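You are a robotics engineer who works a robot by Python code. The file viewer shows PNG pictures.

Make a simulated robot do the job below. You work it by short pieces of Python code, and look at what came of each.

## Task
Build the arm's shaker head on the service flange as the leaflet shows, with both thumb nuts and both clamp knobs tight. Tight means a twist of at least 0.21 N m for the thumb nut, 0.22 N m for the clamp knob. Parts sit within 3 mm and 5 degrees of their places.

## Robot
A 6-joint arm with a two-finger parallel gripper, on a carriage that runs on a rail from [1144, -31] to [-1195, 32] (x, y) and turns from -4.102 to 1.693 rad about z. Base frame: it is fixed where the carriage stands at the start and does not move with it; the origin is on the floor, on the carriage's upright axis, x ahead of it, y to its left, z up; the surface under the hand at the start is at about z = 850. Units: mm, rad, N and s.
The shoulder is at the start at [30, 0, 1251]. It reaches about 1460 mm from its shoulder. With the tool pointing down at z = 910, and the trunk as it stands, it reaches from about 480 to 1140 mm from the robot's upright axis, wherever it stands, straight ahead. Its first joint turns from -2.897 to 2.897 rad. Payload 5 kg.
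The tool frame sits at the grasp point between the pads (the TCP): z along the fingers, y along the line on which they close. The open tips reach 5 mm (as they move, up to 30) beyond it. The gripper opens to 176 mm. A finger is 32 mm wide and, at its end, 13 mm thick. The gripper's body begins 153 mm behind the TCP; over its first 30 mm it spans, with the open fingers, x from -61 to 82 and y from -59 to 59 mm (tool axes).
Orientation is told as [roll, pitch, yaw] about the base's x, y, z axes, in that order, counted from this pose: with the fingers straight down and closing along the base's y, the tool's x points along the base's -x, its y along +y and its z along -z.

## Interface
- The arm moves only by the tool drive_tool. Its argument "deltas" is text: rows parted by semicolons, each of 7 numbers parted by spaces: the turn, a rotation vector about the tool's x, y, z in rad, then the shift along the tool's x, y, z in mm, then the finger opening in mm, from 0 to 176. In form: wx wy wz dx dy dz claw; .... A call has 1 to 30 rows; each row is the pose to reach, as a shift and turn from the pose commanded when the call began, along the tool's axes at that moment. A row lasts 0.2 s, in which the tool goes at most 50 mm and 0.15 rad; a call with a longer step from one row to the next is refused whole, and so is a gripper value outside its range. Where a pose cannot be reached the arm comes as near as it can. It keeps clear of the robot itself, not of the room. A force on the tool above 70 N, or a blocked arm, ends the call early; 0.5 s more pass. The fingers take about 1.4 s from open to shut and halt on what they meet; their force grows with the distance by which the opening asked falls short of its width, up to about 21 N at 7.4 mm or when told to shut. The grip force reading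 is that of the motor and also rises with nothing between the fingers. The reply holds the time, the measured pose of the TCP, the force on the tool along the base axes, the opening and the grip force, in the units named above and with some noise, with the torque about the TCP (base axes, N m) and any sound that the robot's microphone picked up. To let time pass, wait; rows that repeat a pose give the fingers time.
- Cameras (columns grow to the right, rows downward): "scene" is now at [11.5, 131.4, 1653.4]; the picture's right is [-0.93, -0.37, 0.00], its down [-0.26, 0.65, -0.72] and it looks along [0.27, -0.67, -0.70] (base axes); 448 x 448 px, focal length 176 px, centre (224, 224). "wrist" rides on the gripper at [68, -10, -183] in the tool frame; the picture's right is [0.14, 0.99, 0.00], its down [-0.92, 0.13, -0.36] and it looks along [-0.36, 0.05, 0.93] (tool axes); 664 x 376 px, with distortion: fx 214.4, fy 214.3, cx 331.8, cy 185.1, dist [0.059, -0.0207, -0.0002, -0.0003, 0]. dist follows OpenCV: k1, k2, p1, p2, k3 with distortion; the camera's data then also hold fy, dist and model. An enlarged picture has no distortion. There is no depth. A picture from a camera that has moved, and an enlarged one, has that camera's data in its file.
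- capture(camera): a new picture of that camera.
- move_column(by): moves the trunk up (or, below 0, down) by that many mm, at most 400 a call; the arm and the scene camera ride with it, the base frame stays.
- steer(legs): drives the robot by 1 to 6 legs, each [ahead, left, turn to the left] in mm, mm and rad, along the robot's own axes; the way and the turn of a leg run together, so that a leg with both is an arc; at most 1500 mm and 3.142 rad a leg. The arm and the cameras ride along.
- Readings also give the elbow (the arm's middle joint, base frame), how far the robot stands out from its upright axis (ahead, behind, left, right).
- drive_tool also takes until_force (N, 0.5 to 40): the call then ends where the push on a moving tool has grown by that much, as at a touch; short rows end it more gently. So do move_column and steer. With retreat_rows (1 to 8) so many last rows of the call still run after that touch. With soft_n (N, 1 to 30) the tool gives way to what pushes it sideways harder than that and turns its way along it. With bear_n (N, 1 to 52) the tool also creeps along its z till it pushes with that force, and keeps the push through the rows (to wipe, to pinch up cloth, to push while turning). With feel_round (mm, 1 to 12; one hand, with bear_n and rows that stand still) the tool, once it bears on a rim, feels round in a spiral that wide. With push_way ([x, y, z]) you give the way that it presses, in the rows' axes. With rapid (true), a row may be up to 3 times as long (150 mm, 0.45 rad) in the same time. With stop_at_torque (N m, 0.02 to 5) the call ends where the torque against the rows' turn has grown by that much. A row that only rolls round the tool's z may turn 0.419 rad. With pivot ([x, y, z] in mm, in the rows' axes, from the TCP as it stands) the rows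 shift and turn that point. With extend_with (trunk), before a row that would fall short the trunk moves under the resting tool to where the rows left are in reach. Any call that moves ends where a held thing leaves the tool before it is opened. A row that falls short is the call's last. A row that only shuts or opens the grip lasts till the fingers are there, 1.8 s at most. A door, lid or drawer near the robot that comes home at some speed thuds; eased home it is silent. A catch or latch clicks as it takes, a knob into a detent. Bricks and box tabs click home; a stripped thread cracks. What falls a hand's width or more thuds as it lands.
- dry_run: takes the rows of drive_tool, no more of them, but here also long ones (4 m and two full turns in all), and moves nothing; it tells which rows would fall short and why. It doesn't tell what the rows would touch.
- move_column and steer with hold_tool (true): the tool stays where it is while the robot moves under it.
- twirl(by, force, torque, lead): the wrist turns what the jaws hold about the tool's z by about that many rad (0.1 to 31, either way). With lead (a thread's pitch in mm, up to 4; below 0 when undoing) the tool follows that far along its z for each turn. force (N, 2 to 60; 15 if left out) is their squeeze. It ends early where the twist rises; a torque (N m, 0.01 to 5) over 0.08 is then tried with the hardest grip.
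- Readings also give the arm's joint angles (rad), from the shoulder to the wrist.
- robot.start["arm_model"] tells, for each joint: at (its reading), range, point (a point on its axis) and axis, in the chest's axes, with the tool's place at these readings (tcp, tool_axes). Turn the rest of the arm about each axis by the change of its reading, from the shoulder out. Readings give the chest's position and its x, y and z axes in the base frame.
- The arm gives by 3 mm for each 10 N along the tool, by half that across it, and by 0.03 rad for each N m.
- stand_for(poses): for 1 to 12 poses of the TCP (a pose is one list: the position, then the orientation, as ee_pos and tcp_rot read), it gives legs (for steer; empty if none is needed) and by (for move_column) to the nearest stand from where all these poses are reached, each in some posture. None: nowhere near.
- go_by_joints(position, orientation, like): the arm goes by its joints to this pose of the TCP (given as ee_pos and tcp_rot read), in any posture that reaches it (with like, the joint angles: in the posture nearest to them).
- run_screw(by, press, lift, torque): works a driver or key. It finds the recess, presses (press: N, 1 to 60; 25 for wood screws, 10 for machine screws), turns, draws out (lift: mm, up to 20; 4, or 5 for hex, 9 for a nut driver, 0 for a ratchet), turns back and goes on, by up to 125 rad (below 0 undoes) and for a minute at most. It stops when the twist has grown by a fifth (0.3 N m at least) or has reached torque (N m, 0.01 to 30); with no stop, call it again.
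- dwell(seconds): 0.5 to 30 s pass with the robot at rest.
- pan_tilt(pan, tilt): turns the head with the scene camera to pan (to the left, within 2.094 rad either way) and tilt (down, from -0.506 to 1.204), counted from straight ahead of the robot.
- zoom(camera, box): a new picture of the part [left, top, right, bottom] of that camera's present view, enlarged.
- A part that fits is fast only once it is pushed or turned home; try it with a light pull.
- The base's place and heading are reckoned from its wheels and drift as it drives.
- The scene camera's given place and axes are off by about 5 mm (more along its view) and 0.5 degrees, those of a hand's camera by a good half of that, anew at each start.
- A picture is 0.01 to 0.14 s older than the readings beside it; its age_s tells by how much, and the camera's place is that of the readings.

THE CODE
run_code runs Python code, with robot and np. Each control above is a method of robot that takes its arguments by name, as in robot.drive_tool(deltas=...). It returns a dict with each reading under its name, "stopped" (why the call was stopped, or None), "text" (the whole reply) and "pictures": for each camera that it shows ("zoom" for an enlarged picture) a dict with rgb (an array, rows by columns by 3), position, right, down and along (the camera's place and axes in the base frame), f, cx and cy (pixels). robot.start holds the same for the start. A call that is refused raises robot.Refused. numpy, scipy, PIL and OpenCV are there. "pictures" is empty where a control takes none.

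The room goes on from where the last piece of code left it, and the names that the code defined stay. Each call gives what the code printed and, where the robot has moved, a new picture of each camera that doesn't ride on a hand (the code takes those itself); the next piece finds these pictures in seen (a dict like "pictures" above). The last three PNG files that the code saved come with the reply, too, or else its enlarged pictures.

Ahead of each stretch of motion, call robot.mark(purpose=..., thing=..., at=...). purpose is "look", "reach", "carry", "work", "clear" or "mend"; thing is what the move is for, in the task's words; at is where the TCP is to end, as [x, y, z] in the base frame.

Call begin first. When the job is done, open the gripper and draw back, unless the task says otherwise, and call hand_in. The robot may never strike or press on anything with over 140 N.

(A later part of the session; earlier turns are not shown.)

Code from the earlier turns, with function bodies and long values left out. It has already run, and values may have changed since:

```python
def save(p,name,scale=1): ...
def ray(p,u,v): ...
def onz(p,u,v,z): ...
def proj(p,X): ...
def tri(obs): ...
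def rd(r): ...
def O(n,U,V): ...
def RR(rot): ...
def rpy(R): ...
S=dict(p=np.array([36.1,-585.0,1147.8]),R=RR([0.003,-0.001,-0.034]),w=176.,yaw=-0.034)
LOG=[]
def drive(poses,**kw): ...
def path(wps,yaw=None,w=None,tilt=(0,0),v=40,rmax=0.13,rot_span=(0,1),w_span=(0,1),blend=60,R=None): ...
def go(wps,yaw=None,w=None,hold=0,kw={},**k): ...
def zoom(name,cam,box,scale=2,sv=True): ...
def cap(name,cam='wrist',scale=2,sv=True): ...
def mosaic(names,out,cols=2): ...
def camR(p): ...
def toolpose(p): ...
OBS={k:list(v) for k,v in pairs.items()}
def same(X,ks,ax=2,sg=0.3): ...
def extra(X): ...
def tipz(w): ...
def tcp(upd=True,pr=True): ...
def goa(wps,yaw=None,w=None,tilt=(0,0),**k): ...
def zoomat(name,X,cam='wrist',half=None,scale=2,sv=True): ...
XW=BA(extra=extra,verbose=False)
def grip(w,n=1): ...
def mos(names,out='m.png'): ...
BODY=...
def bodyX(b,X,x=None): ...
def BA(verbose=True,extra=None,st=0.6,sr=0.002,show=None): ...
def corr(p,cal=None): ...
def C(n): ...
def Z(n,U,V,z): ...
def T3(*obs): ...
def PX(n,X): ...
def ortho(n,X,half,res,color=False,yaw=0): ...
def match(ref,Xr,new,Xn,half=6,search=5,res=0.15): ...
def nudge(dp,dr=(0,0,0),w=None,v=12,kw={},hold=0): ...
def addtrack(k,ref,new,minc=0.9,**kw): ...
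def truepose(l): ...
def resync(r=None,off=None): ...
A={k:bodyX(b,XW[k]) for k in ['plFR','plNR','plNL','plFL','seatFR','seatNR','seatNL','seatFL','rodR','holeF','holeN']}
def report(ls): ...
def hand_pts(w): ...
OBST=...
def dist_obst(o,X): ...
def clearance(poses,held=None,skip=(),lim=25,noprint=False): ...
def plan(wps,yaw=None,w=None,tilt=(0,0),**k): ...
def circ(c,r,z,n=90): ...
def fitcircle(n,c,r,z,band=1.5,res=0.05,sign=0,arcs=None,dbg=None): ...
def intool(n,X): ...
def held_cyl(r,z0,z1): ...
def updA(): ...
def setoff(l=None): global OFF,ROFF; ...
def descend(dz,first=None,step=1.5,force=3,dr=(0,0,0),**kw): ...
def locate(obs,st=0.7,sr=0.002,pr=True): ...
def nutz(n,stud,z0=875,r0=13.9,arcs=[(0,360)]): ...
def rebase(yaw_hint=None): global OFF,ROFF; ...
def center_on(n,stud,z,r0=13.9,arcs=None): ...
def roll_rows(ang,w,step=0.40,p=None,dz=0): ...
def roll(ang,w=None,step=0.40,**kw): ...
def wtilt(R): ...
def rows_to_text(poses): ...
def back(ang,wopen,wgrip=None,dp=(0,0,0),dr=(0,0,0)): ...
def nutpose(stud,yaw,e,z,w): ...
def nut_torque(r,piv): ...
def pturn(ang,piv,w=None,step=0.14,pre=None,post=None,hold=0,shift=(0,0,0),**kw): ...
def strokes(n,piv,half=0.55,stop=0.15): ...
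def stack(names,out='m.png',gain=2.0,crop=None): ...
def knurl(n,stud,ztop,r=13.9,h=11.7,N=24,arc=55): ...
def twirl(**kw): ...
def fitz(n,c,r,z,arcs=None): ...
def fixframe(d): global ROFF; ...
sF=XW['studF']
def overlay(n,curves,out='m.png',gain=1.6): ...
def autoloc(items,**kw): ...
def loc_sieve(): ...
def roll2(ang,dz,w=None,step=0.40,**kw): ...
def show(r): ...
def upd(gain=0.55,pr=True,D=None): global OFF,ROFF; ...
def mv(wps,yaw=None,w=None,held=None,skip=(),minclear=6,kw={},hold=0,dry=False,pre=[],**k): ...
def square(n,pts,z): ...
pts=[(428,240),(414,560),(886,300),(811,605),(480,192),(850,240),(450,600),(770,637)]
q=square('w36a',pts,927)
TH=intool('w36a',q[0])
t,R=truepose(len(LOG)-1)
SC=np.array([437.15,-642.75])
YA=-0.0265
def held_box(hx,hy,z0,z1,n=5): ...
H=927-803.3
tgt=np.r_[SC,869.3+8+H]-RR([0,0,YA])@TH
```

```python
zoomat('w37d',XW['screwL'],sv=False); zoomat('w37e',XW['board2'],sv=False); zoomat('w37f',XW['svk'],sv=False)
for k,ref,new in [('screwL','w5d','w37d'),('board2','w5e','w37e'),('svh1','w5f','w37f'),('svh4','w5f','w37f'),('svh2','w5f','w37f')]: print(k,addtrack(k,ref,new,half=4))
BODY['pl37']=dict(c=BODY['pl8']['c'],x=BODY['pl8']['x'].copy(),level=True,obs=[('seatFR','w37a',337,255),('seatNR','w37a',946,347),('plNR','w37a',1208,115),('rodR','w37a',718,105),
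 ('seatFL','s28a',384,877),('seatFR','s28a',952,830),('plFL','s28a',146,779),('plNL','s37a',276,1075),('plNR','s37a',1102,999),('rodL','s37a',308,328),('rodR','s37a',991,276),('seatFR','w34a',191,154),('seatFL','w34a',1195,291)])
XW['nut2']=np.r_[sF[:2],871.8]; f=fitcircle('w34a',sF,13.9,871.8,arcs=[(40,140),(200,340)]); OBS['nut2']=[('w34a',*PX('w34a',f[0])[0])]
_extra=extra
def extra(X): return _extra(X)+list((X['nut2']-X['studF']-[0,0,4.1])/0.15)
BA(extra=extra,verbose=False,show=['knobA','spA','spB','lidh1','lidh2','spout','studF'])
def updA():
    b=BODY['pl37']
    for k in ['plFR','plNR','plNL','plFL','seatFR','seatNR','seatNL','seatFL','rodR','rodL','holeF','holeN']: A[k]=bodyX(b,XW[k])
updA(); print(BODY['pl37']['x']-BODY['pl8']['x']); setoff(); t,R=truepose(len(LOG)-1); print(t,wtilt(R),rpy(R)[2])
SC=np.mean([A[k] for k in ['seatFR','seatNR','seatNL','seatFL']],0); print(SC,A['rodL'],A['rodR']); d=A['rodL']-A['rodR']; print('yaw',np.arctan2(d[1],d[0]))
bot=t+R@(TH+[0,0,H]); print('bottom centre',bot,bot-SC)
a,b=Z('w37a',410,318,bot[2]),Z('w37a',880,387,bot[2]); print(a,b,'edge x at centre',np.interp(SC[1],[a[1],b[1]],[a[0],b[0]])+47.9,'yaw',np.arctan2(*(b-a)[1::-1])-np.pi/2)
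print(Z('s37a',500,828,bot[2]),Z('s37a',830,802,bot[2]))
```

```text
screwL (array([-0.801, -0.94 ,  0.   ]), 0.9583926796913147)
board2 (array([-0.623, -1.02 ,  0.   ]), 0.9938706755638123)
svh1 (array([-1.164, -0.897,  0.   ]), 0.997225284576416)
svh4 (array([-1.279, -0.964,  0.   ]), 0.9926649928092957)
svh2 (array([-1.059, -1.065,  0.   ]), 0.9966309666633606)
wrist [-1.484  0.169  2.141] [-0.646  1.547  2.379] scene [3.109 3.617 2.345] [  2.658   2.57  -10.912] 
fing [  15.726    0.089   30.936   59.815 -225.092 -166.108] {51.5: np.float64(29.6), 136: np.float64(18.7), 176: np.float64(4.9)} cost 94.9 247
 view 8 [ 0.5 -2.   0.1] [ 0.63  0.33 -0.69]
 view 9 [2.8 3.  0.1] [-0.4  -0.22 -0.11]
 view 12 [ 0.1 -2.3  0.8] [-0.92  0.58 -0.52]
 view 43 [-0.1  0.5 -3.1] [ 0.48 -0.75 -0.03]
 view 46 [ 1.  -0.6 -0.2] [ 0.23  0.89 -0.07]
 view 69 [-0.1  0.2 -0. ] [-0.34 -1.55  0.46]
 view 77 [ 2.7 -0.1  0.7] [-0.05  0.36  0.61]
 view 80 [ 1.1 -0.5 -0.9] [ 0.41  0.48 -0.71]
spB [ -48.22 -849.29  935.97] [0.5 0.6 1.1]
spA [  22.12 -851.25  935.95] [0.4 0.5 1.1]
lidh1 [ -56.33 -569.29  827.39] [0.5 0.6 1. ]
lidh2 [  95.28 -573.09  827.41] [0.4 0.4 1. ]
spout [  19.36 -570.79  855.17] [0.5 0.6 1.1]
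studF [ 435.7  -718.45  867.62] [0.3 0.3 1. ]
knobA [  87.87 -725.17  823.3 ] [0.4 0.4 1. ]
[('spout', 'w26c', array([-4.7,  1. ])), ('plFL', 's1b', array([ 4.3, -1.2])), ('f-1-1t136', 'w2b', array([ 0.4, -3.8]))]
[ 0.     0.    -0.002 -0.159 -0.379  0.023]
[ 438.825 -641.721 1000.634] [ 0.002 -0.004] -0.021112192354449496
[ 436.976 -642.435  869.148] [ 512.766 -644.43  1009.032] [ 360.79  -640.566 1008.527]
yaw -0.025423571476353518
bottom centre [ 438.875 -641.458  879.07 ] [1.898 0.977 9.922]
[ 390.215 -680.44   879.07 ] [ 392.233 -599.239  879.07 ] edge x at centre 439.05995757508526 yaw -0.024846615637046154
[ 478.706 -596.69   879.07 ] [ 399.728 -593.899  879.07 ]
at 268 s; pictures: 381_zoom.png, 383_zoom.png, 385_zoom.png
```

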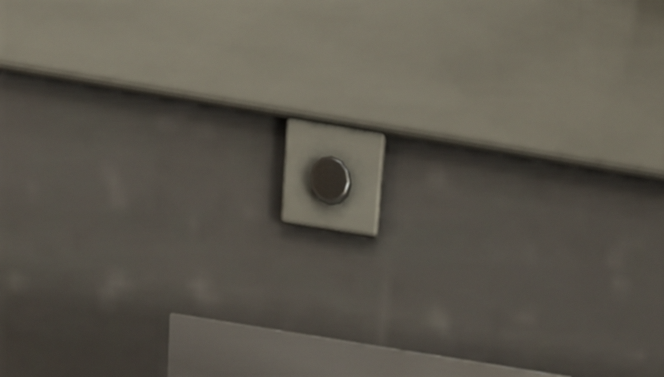

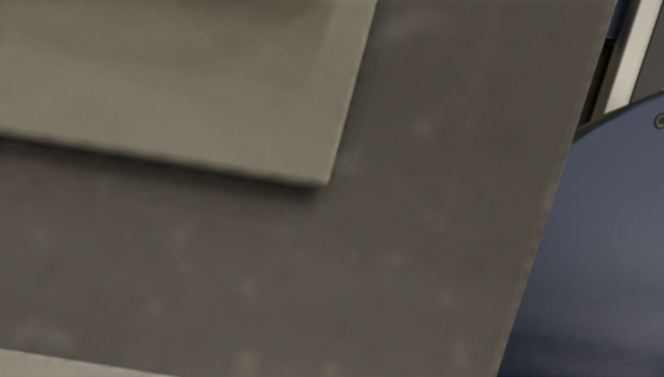

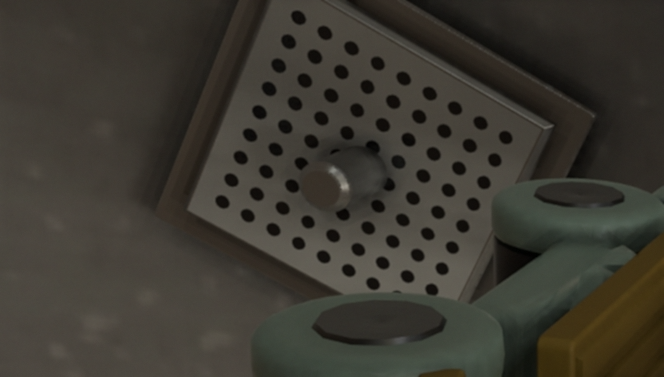

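```python
robot.mark(purpose='carry',thing='square tube',at=[437,-642.4,977])
r=descend(23,first=[-2.0,-0.6,-4],step=2.5,force=5,dr=(-0.001,0.002,-0.003))
print(r['text'])
cap('w40')
zoom('s40','scene',[196,205,256,265],3)
```

```text
t 271.2 stopped in row 11: the force on the tool changed by as much  ee [436.7, -642.9, 978.6] F [0.3, -0.8, -4.0] T [0.13, -0.08, -0.05] w 95.8 20.2 
  est [ 436.44 -642.41  977.7 ] tilt [-0.001  0.   ] yaw -0.0275 meas off [ 0.17 -0.41  0.74]
clock: 271.2
ee_pos: [436.7, -642.9, 978.6]
tcp_rot: [-0.002, 0.0, -0.029]
contact_force: [0.3, -0.8, -4.0]
torque: [0.13, -0.08, -0.05]
gripper_width: 95.8
grasp_force: 20.2
joint angles: [-0.218, 0.641, 0.0, 2.183, 0.003, 0.316, -1.354]
elbow: [400.0, -460.6, 1744.4]
joints allow a turn about the tool's z of: [4.363, -1.571]
trunk travel left (down, up): [-218.0, 132.0]
robot x, y, heading: [318.3, -11.6, -1.6]
stands out: [708.0, 247.0, 1054.0, 1746.0]
chest position: [320.4, -8.6, 1251.2]
chest axes: [[-0.0291, -0.9996, -0.0002], [0.9996, -0.0291, -0.0001], [0.0001, -0.0002, 1.0]]
head pan, tilt: [-0.098, 0.867]
stopped in row 11: the force on the tool changed by as much as was asked; the commanded pose now lies on the row's line, as far along as the tool got
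at 271 s; pictures: scene, w40.png, s40.png
```

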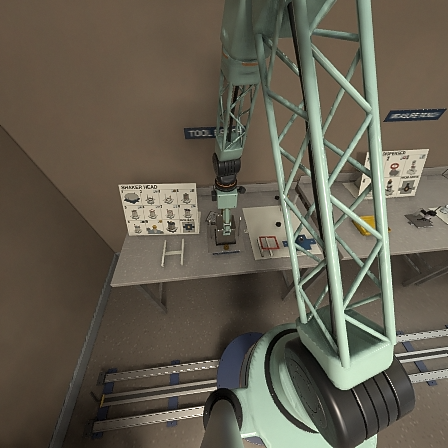

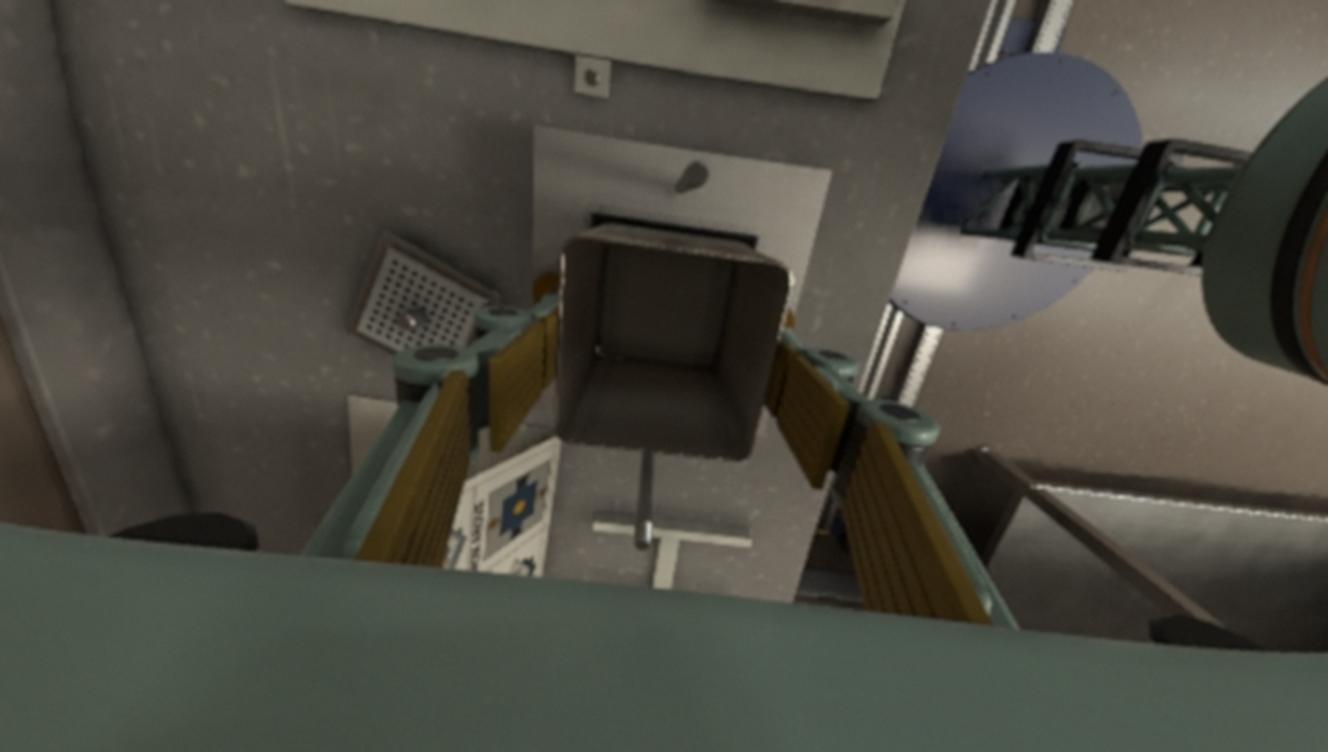

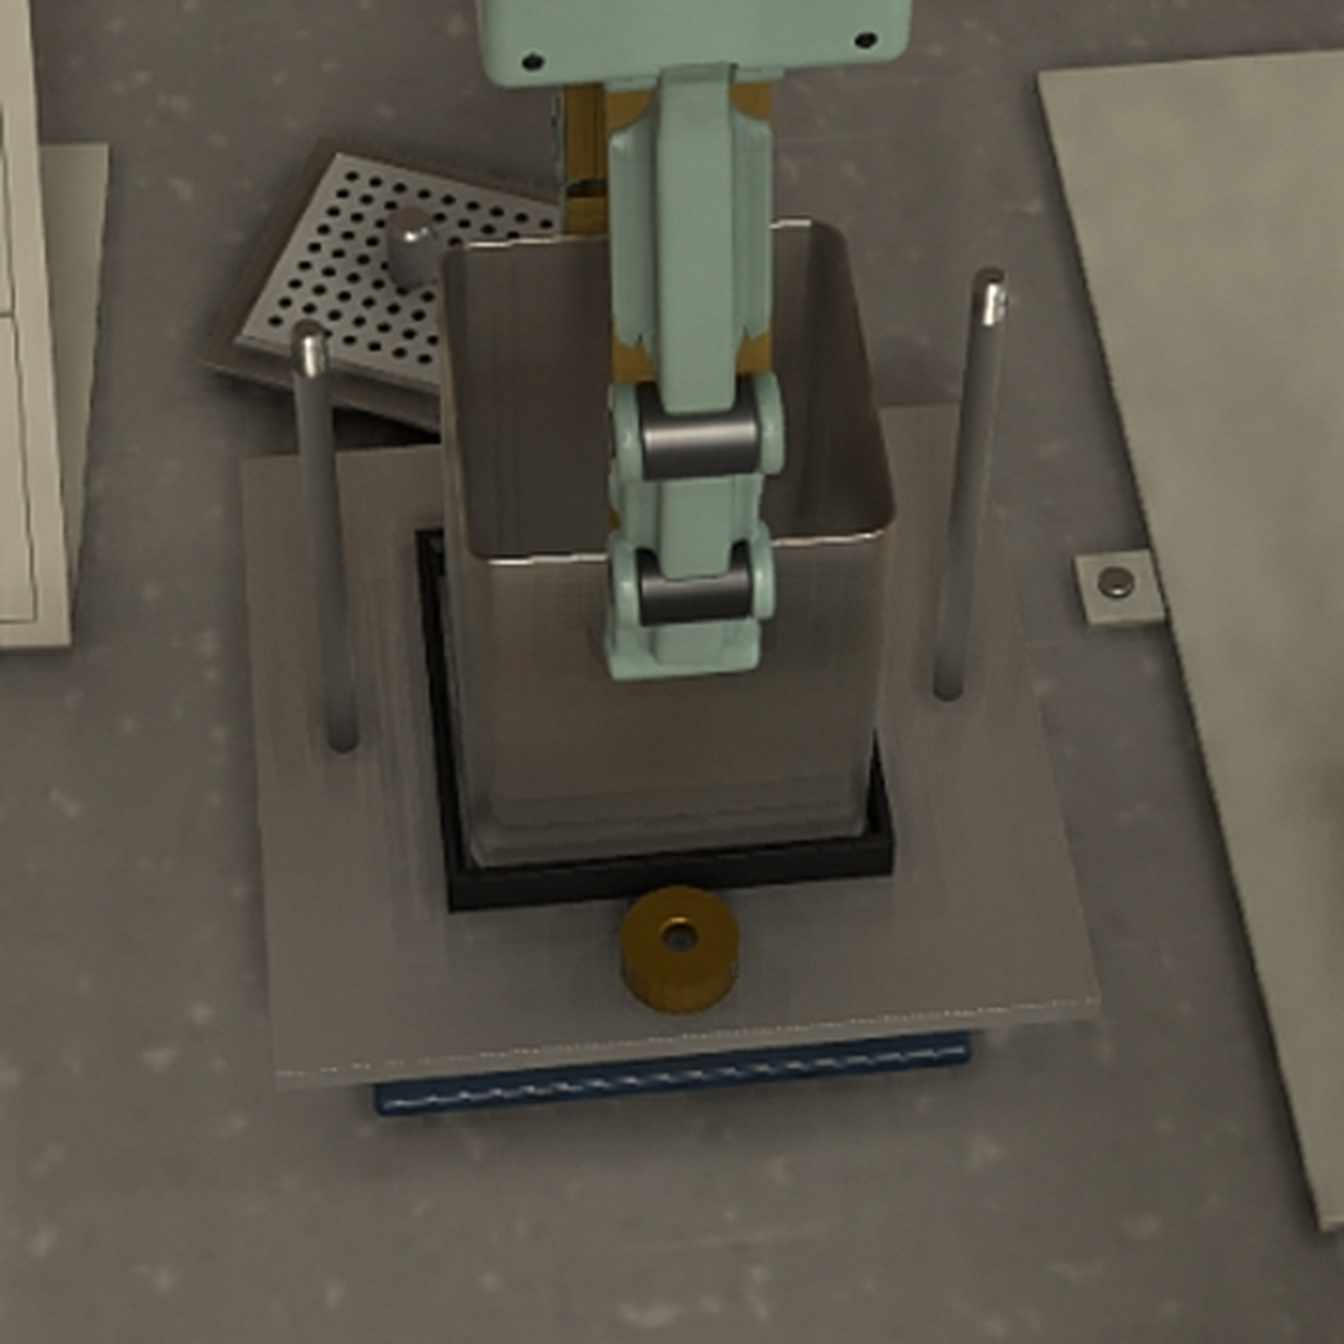

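```python
import os
print(sorted(os.listdir('.'))[:300])
zoom('lf40a','scene',[160,186,202,222],3)
zoom('lf40b','scene',[120,204,202,238],3)
zoomat('w40s',XW['svk'],'wrist',45,2)
```

```text
['.link', '.mark', '.new', '.shown', 'k0.png', 'k1.png', 'k10.png', 'k12.png', 'k3.png', 'k4.png', 'k6.png', 'k8.png', 'm.png', 'now.json', 'pics', 'printed.txt', 's0a.png', 's0b.png', 's10a.png', 's11a.png', 's12a.png', 's14a.png', 's16a.png', 's17a.png', 's18a.png', 's1a.png', 's1b.png', 's1c.png', 's1d.png', 's20a.png', 's21a.png', 's22a.png', 's23a.png', 's24a.png', 's28a.png', 's2a.png', 's30a.png', 's31a.png', 's32a.png', 's34a.png', 's37a.png', 's3a.png', 's40.png', 's4a.png', 's5a.png', 's6a.png', 's7a.png', 's8a.png', 's9a.png', 'w0.png', 'w0a.png', 'w1.png', 'w10a.png', 'w11.png', 'w11a.png', 'w11b.png', 'w11c.png', 'w11d.png', 'w11e.png', 'w12a.png', 'w13a.png', 'w13b.png', 'w14a.png', 'w14b.png', 'w15a.png', 'w15b.png', 'w16a.png', 'w17.png', 'w17a.png', 'w17f.png', 'w17g.png', 'w19a.png', 'w1L.png', 'w1R.png', 'w1a.png', 'w1b.png', 'w1c.png', 'w2.png', 'w20a.png', 'w21a.png', 'w22a.png', 'w23a.png', 'w24a.png', 'w25a.png', 'w26.png', 'w26a.png', 'w26b.png', 'w26c.png', 'w27a.png', 'w28.png', 'w28a.png', 'w28b.png', 'w28f.png', 'w29b.png', 'w2b.png', 'w2c.png', 'w2d.png', 'w2e.png', 'w2f.png', 'w2g.png', 'w3.png', 'w30b.png', 'w31a.png', 'w32a.png', 'w33a.png', 'w34a.png', 'w35.png', 'w35a.png', 'w35b.png', 'w35c.png', 'w35d.png', 'w36a.png', 'w37.png', 'w37a.png', 'w3a.png', 'w3b.png', 'w3c.png', 'w3d.png', 'w3e.png', 'w3f.png', 'w3g.png', 'w4.png', 'w40.png', 'w4a.png', 'w4b.png', 'w4c.png', 'w5.png', 'w5a.png', 'w5b.png', 'w5c.png', 'w5d.png', 'w5e.png', 'w5f.png', 'w7.png', 'w8.png', 'w8a.png', 'w8b.png', 'w8c.png', 'w8g.png', 'w9.png', 'w9a.png', 'w9b.png', 'w9c.png',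 'w9d.png', 'w9e.png', 'w9f.png', 'w9g.png', 'z0.png', 'z1.png', 'z2.png']
at 271 s; pictures: lf40a.png, lf40b.png, w40s.png
```

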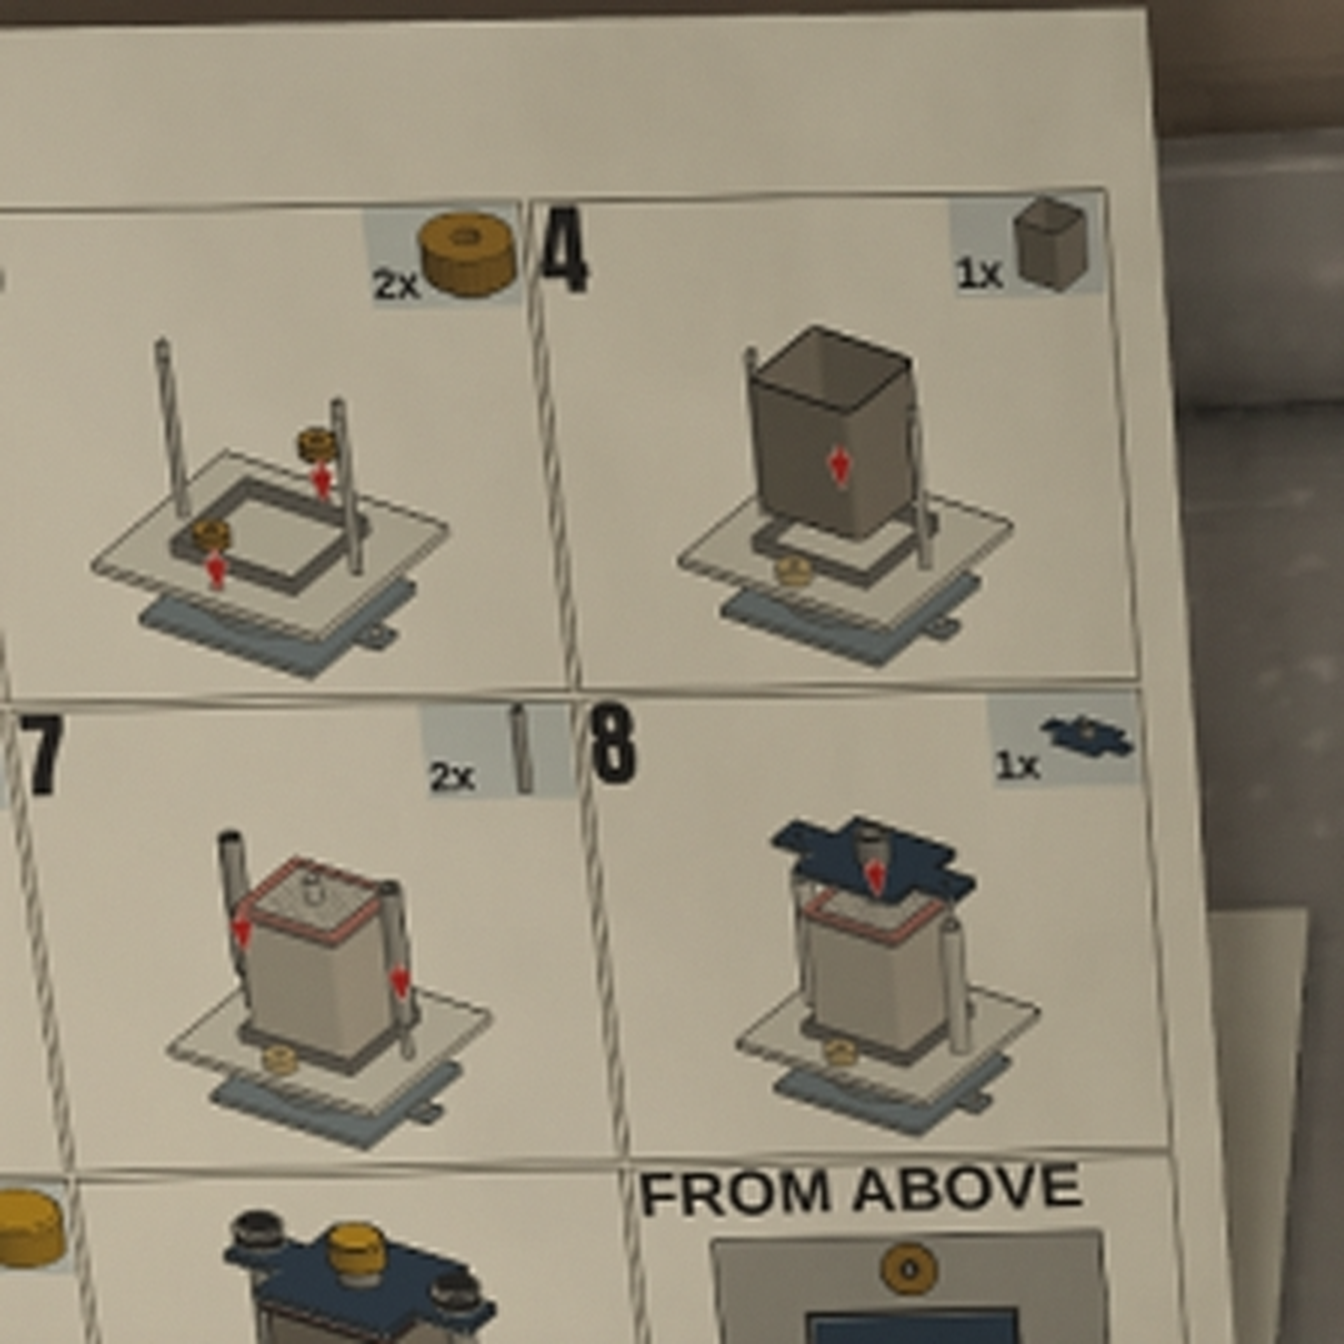

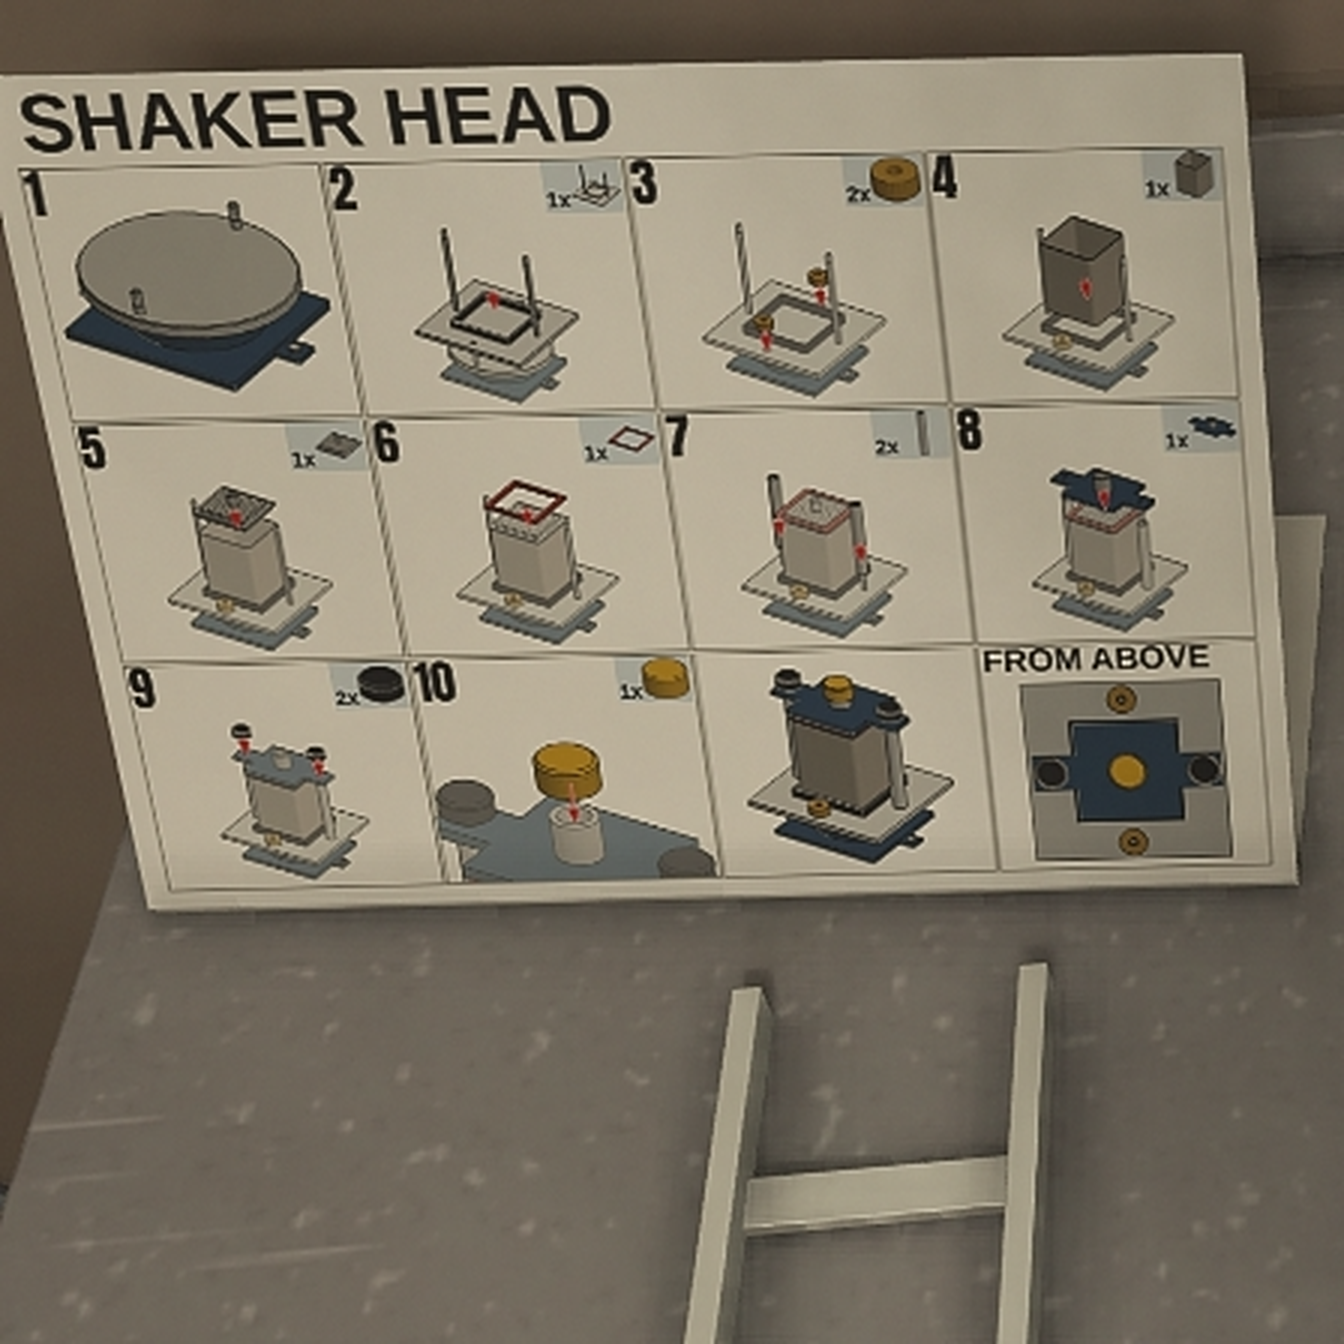

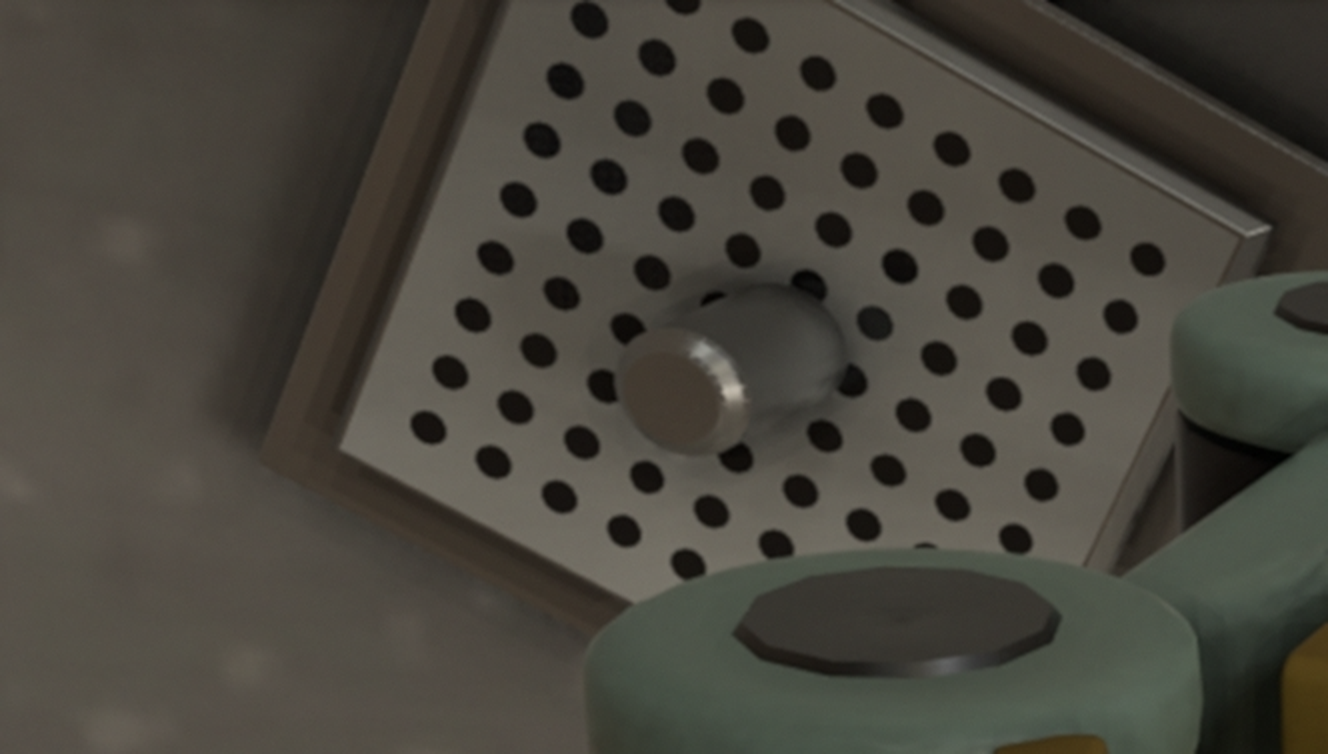

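```python
zoom('lf40c','scene',[122,203,164,237],3)
zoomat('s40s',XW['svk'],'scene',16,3)
```

```text
at 271 s; pictures: lf40c.png, s40s.png
```

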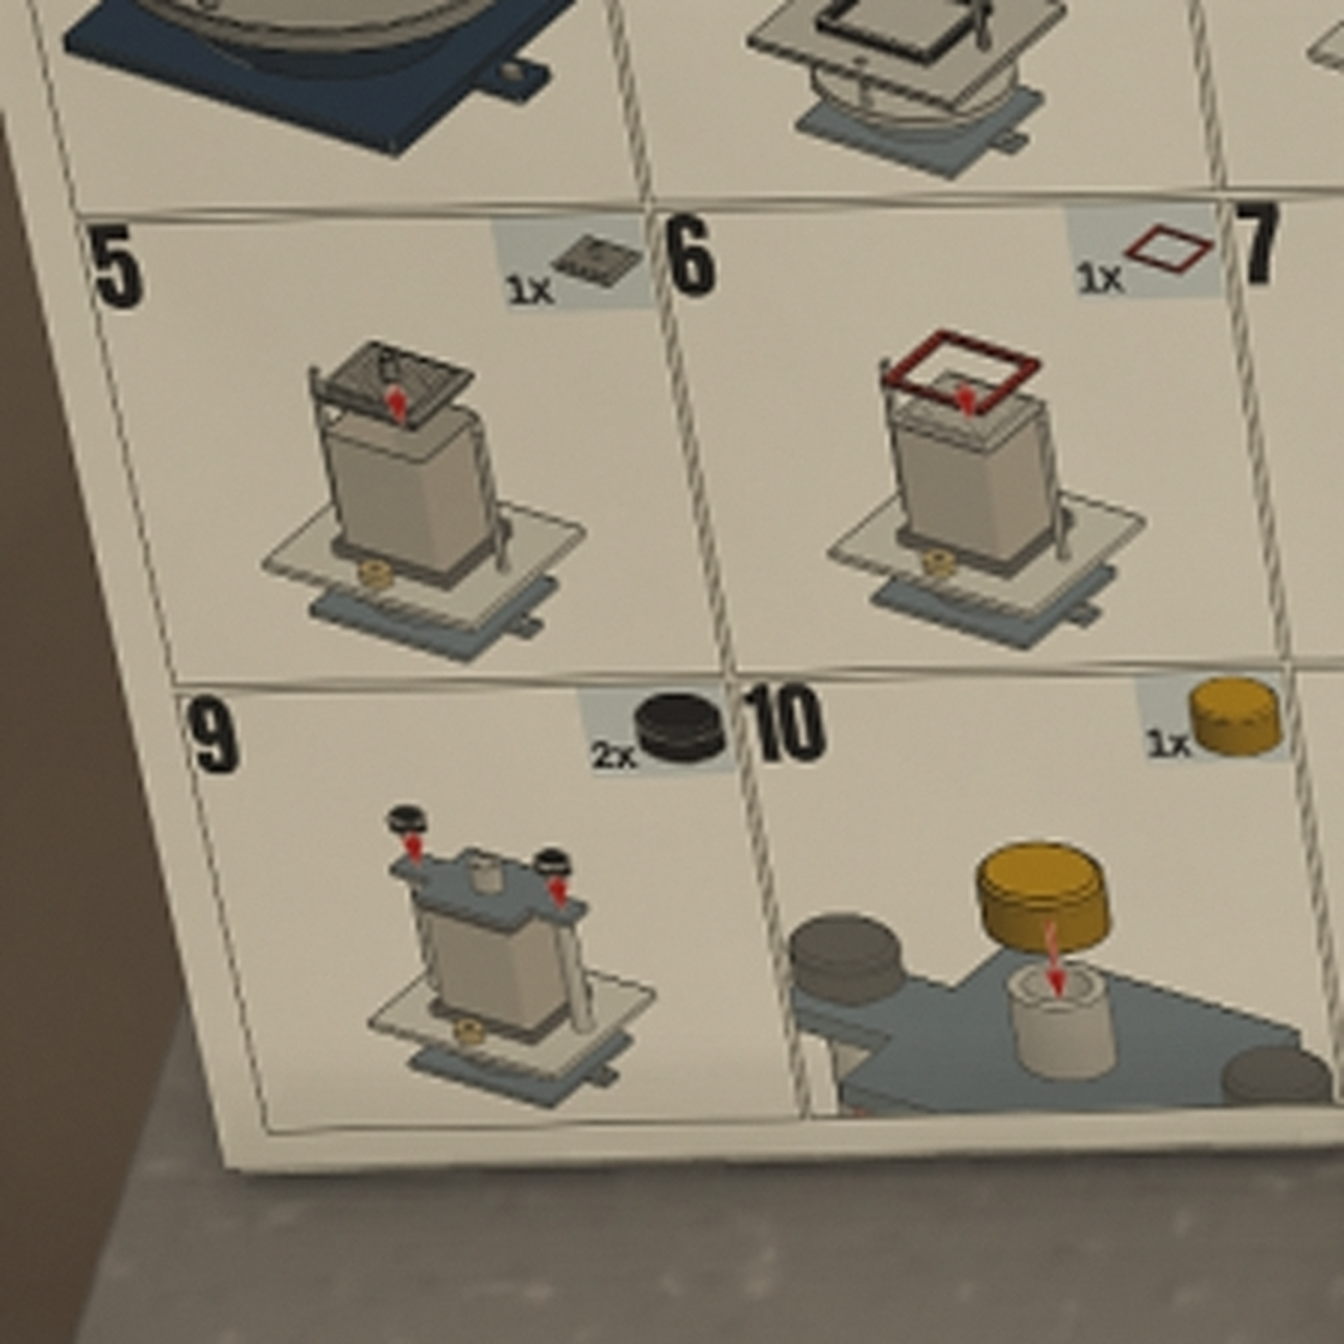

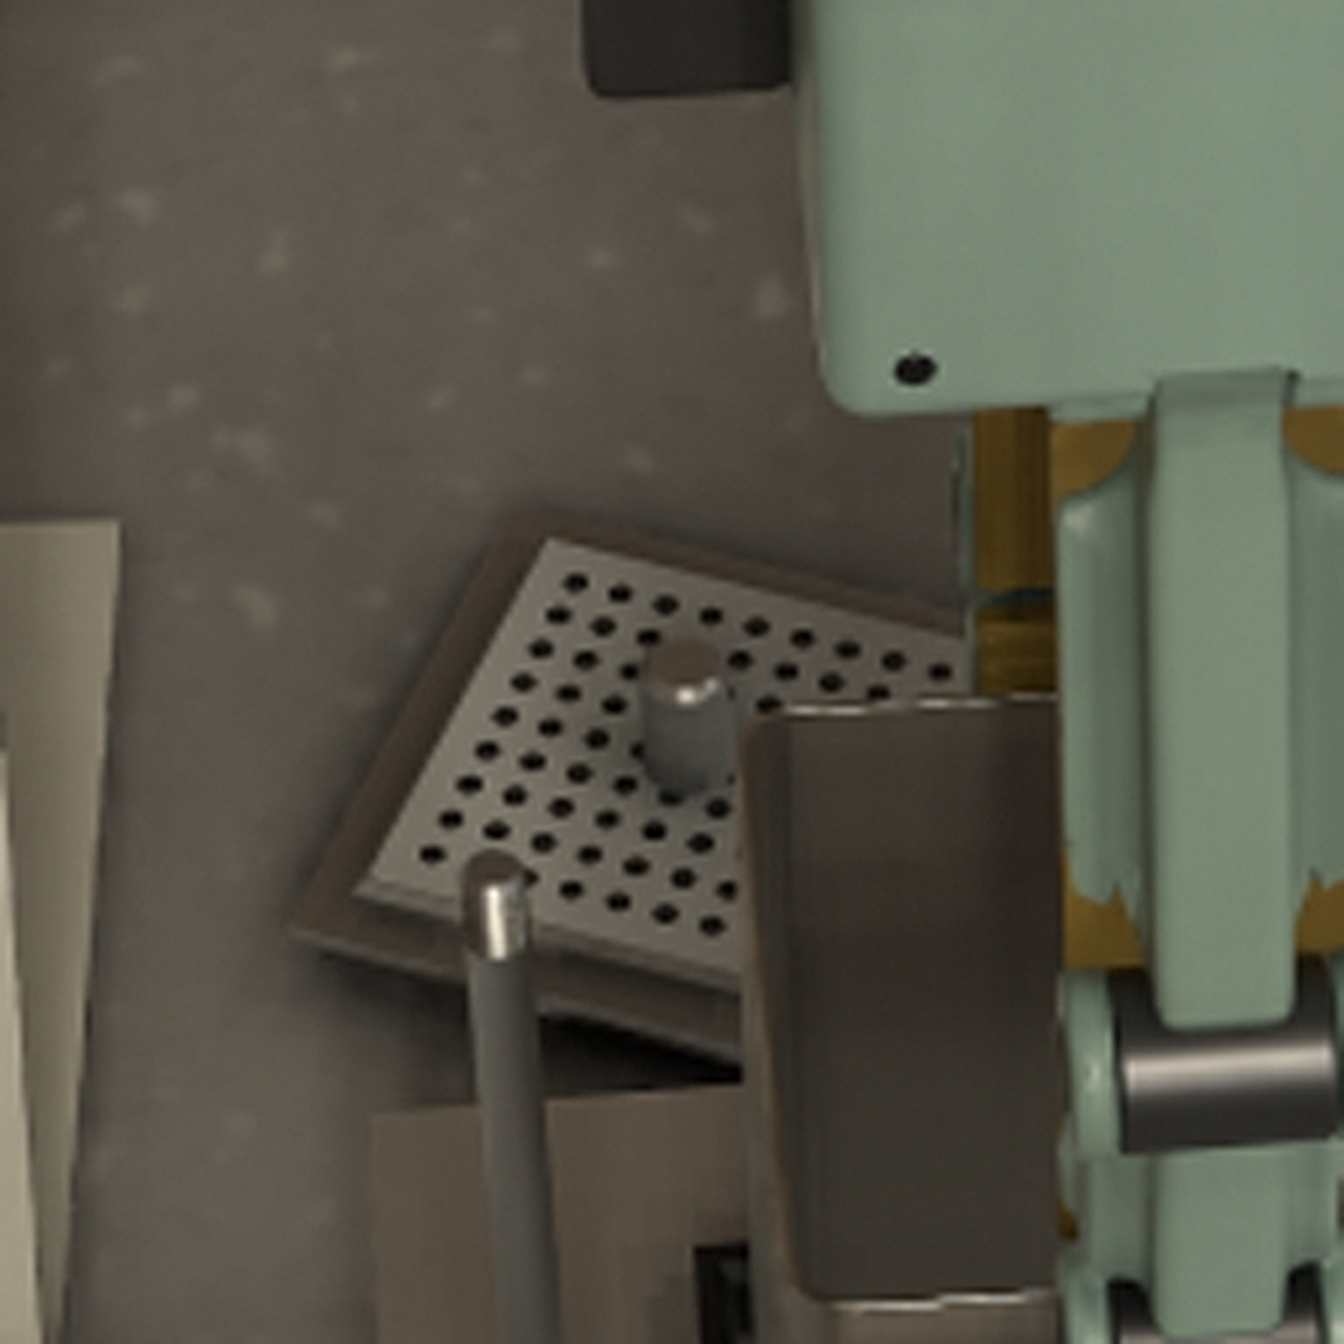

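```python
zoomat('w40a',XW['screwL'],'wrist',sv=False); zoomat('w40b',XW['board2'],'wrist',sv=False); zoomat('w40c',XW['svh1'],'wrist',45,sv=True)
autoloc([('screwL','w5d','w40a'),('board2','w5e','w40b'),('svh1','w5f','w40c')])
t,R=truepose(len(LOG)-1); print('rim centre',t+R@TH)
for nm,o in dict(face=[('s40s',550,538),('w40s',340,448)],fl=[('s40s',522,508),('w40s',262,460)],k=[('s40s',685,662),('w40s',671,399)]).items():
    print(nm,T3(*o))
for z in (814,): print(Z('w40s',340,448,z),Z('w40s',1248,233,z),Z('s40s',550,538,z),Z('s40s',358,880,z))
for z in (808,809,810,811): print(z,Z('w40s',1270,229,z),Z('w40s',262,460,z),Z('s40s',522,508,z),Z('s40s',292,920,z))
print([PX('w40s',XW[k]) for k in ('svh1','svh2','svh3','svh4','svk')],[PX('s40s',XW[k]) for k in ('svh1','svh2','svh3','svh4','svk')])
```

```text
3 marks
located [ 435.76 -642.6   978.2 ] [-0.003  0.    -0.03 ] moved [-0.68 -0.2   0.5 ] res [ 1.6 -0.5 -0.6 -0.  -1.   0.3]
rim centre [ 435.32  -642.515  980.341]
face (array([ 496.181, -888.78 ,  814.342]), [0.01, 0.01])
fl (array([ 500.029, -900.634,  809.943]), [0.21, 0.21])
k (array([ 478.765, -837.927,  836.859]), [0.2, 0.2])
[ 496.31  -889.024  814.   ] [ 460.894 -786.58   814.   ] [ 496.168 -889.108  814.   ] [ 531.244 -820.36   814.   ]
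808 [ 461.753 -786.497  808.   ] [ 500.895 -902.259  808.   ] [ 499.893 -902.296  808.   ] [ 541.865 -818.898  808.   ]
809 [ 461.493 -786.109  809.   ] [ 500.523 -901.542  809.   ] [ 499.916 -901.303  809.   ] [ 541.838 -818.004  809.   ]
810 [ 461.233 -785.721  810.   ] [ 500.152 -900.825  810.   ] [ 499.939 -900.311  810.   ] [ 541.812 -817.111  810.   ]
811 [ 460.973 -785.333  811.   ] [ 499.781 -900.107  811.   ] [ 499.962 -899.318  811.   ] [ 541.785 -816.217  811.   ]
[array([[612.9, -42.1]]), array([[1147.4,  259.4]]), array([[939.6, 697.9]]), array([[426.4, 427.1]]), array([[671.3, 394.3]])] [array([[939.4, 671.6]]), array([[805.9, 949.1]]), array([[432.4, 853.2]]), array([[576.1, 581.6]]), array([[682.8, 663.4]])]
at 271 s; pictures: w40c.png
```

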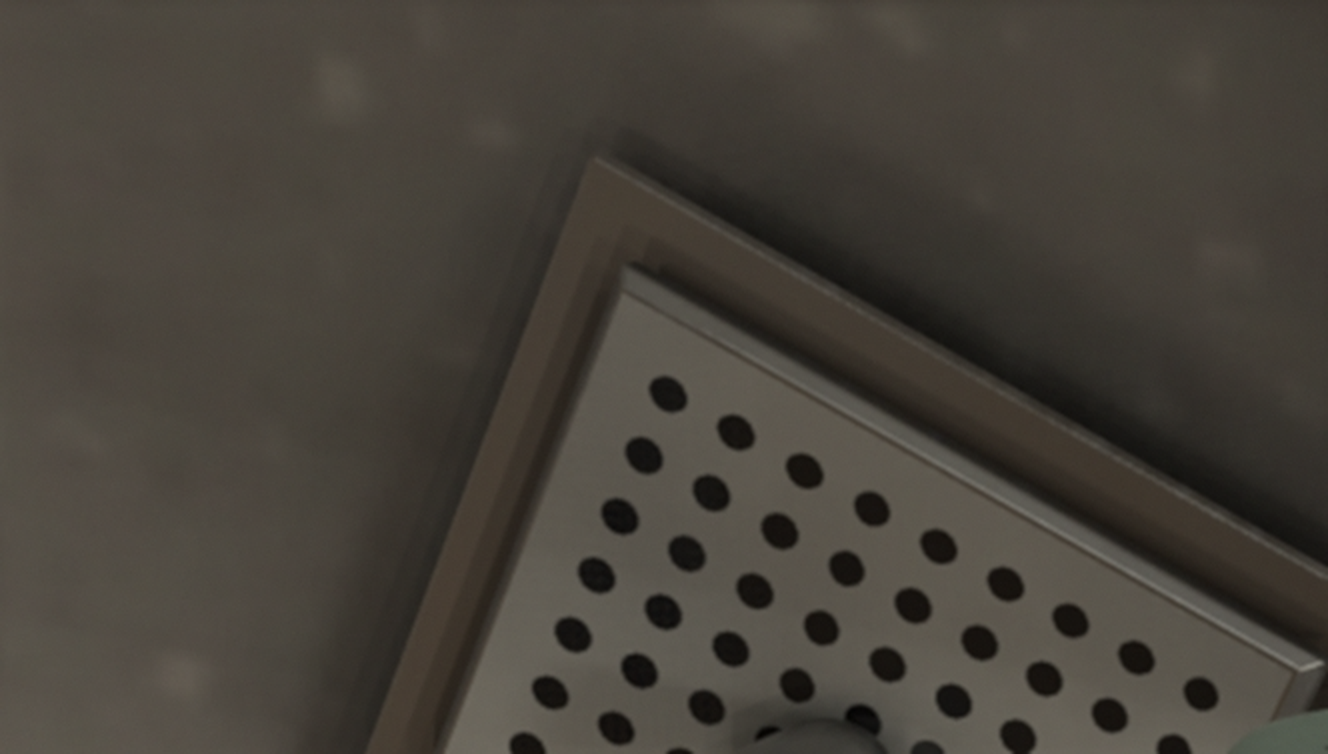

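```python
OBST['tube']=('b',436.5,-642.4,48,48,YA,980)
XW['svk']=np.array([478.8,-838.2,836.5])
t,R=truepose(len(LOG)-1)
robot.mark(purpose='clear',thing='square tube',at=[436,-642.5,1020])
pre=[(S['p'].copy(),S['R'].copy(),112.0)]
r=mv([[t[0],t[1],1016]],w=112,pre=pre,skip=('tube',),v=25)
robot.mark(purpose='reach',thing='sieve',at=[478.8,-838.2,846])
ps=mv([[440,-665,1026],[470,-800,1020],[478.8,-838.2,940],[478.8,-838.2,880]],yaw=-0.43,w=42,w_span=(0.1,0.9),rot_span=(0.25,0.9),dry=True)
```

```text
rows 3 clear {}
t 272.7  ee [437.3, -642.9, 1015.1] F [1.4, 0.3, -0.4] T [0.03, 0.01, -0.02] w 111.6 0.0 
  est [ 436.83 -642.53 1015.57] tilt [-0.001 -0.   ] yaw -0.0291 meas off [ 1.92 -0.36  0.48]
  rows 11 clear {'svk': (17.6, 10), 'leaf3': (13.2, 10), 'tube': (13.6, 4)}
at 273 s; pictures: scene
```

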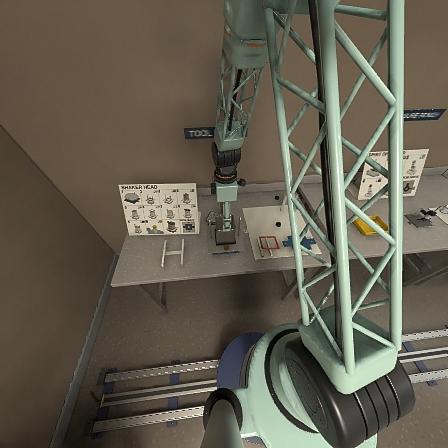

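```python
for y in (-0.43,-0.2,0,0.3):
    ps=mv([[440,-665,1026],[470,-800,1020],[478.8,-838.2,940],[478.8,-838.2,846]],yaw=y,w=42,w_span=(0.1,0.9),rot_span=(0.25,0.9),dry=True,skip=('svk','sieve'))
zoomat('w41a',XW['screwL'],'wrist',sv=False); zoomat('w41b',XW['board2'],'wrist',sv=False); zoomat('w41c',XW['svh1'],'wrist',45,sv=False)
autoloc([('screwL','w5d','w41a'),('board2','w5e','w41b'),('svh1','w5f','w41c')])
zoomat('w41',[437,-642.4,980],'wrist',100)
zoom('s41','scene',[206,210,246,250],3)
```

```text
rows 12 clear {'bench': (17.9, 11), 'leaf3': (13.2, 11), 'tube': (13.9, 0)}
  rows 12 clear {'bench': (17.9, 11), 'tube': (13.9, 0)}
  rows 12 clear {'bench': (17.9, 11), 'tube': (13.9, 0)}
  rows 12 clear {'bench': (17.9, 11), 'leaf3': (11.3, 11), 'tube': (13.9, 0)}
3 marks
located [ 436.92 -642.78 1016.33] [-0.004 -0.001 -0.029] moved [ 0.09 -0.25  0.76] res [ 1.1 -0.6 -0.3  0.  -0.9  0.7]
at 273 s; pictures: w41.png, s41.png
```

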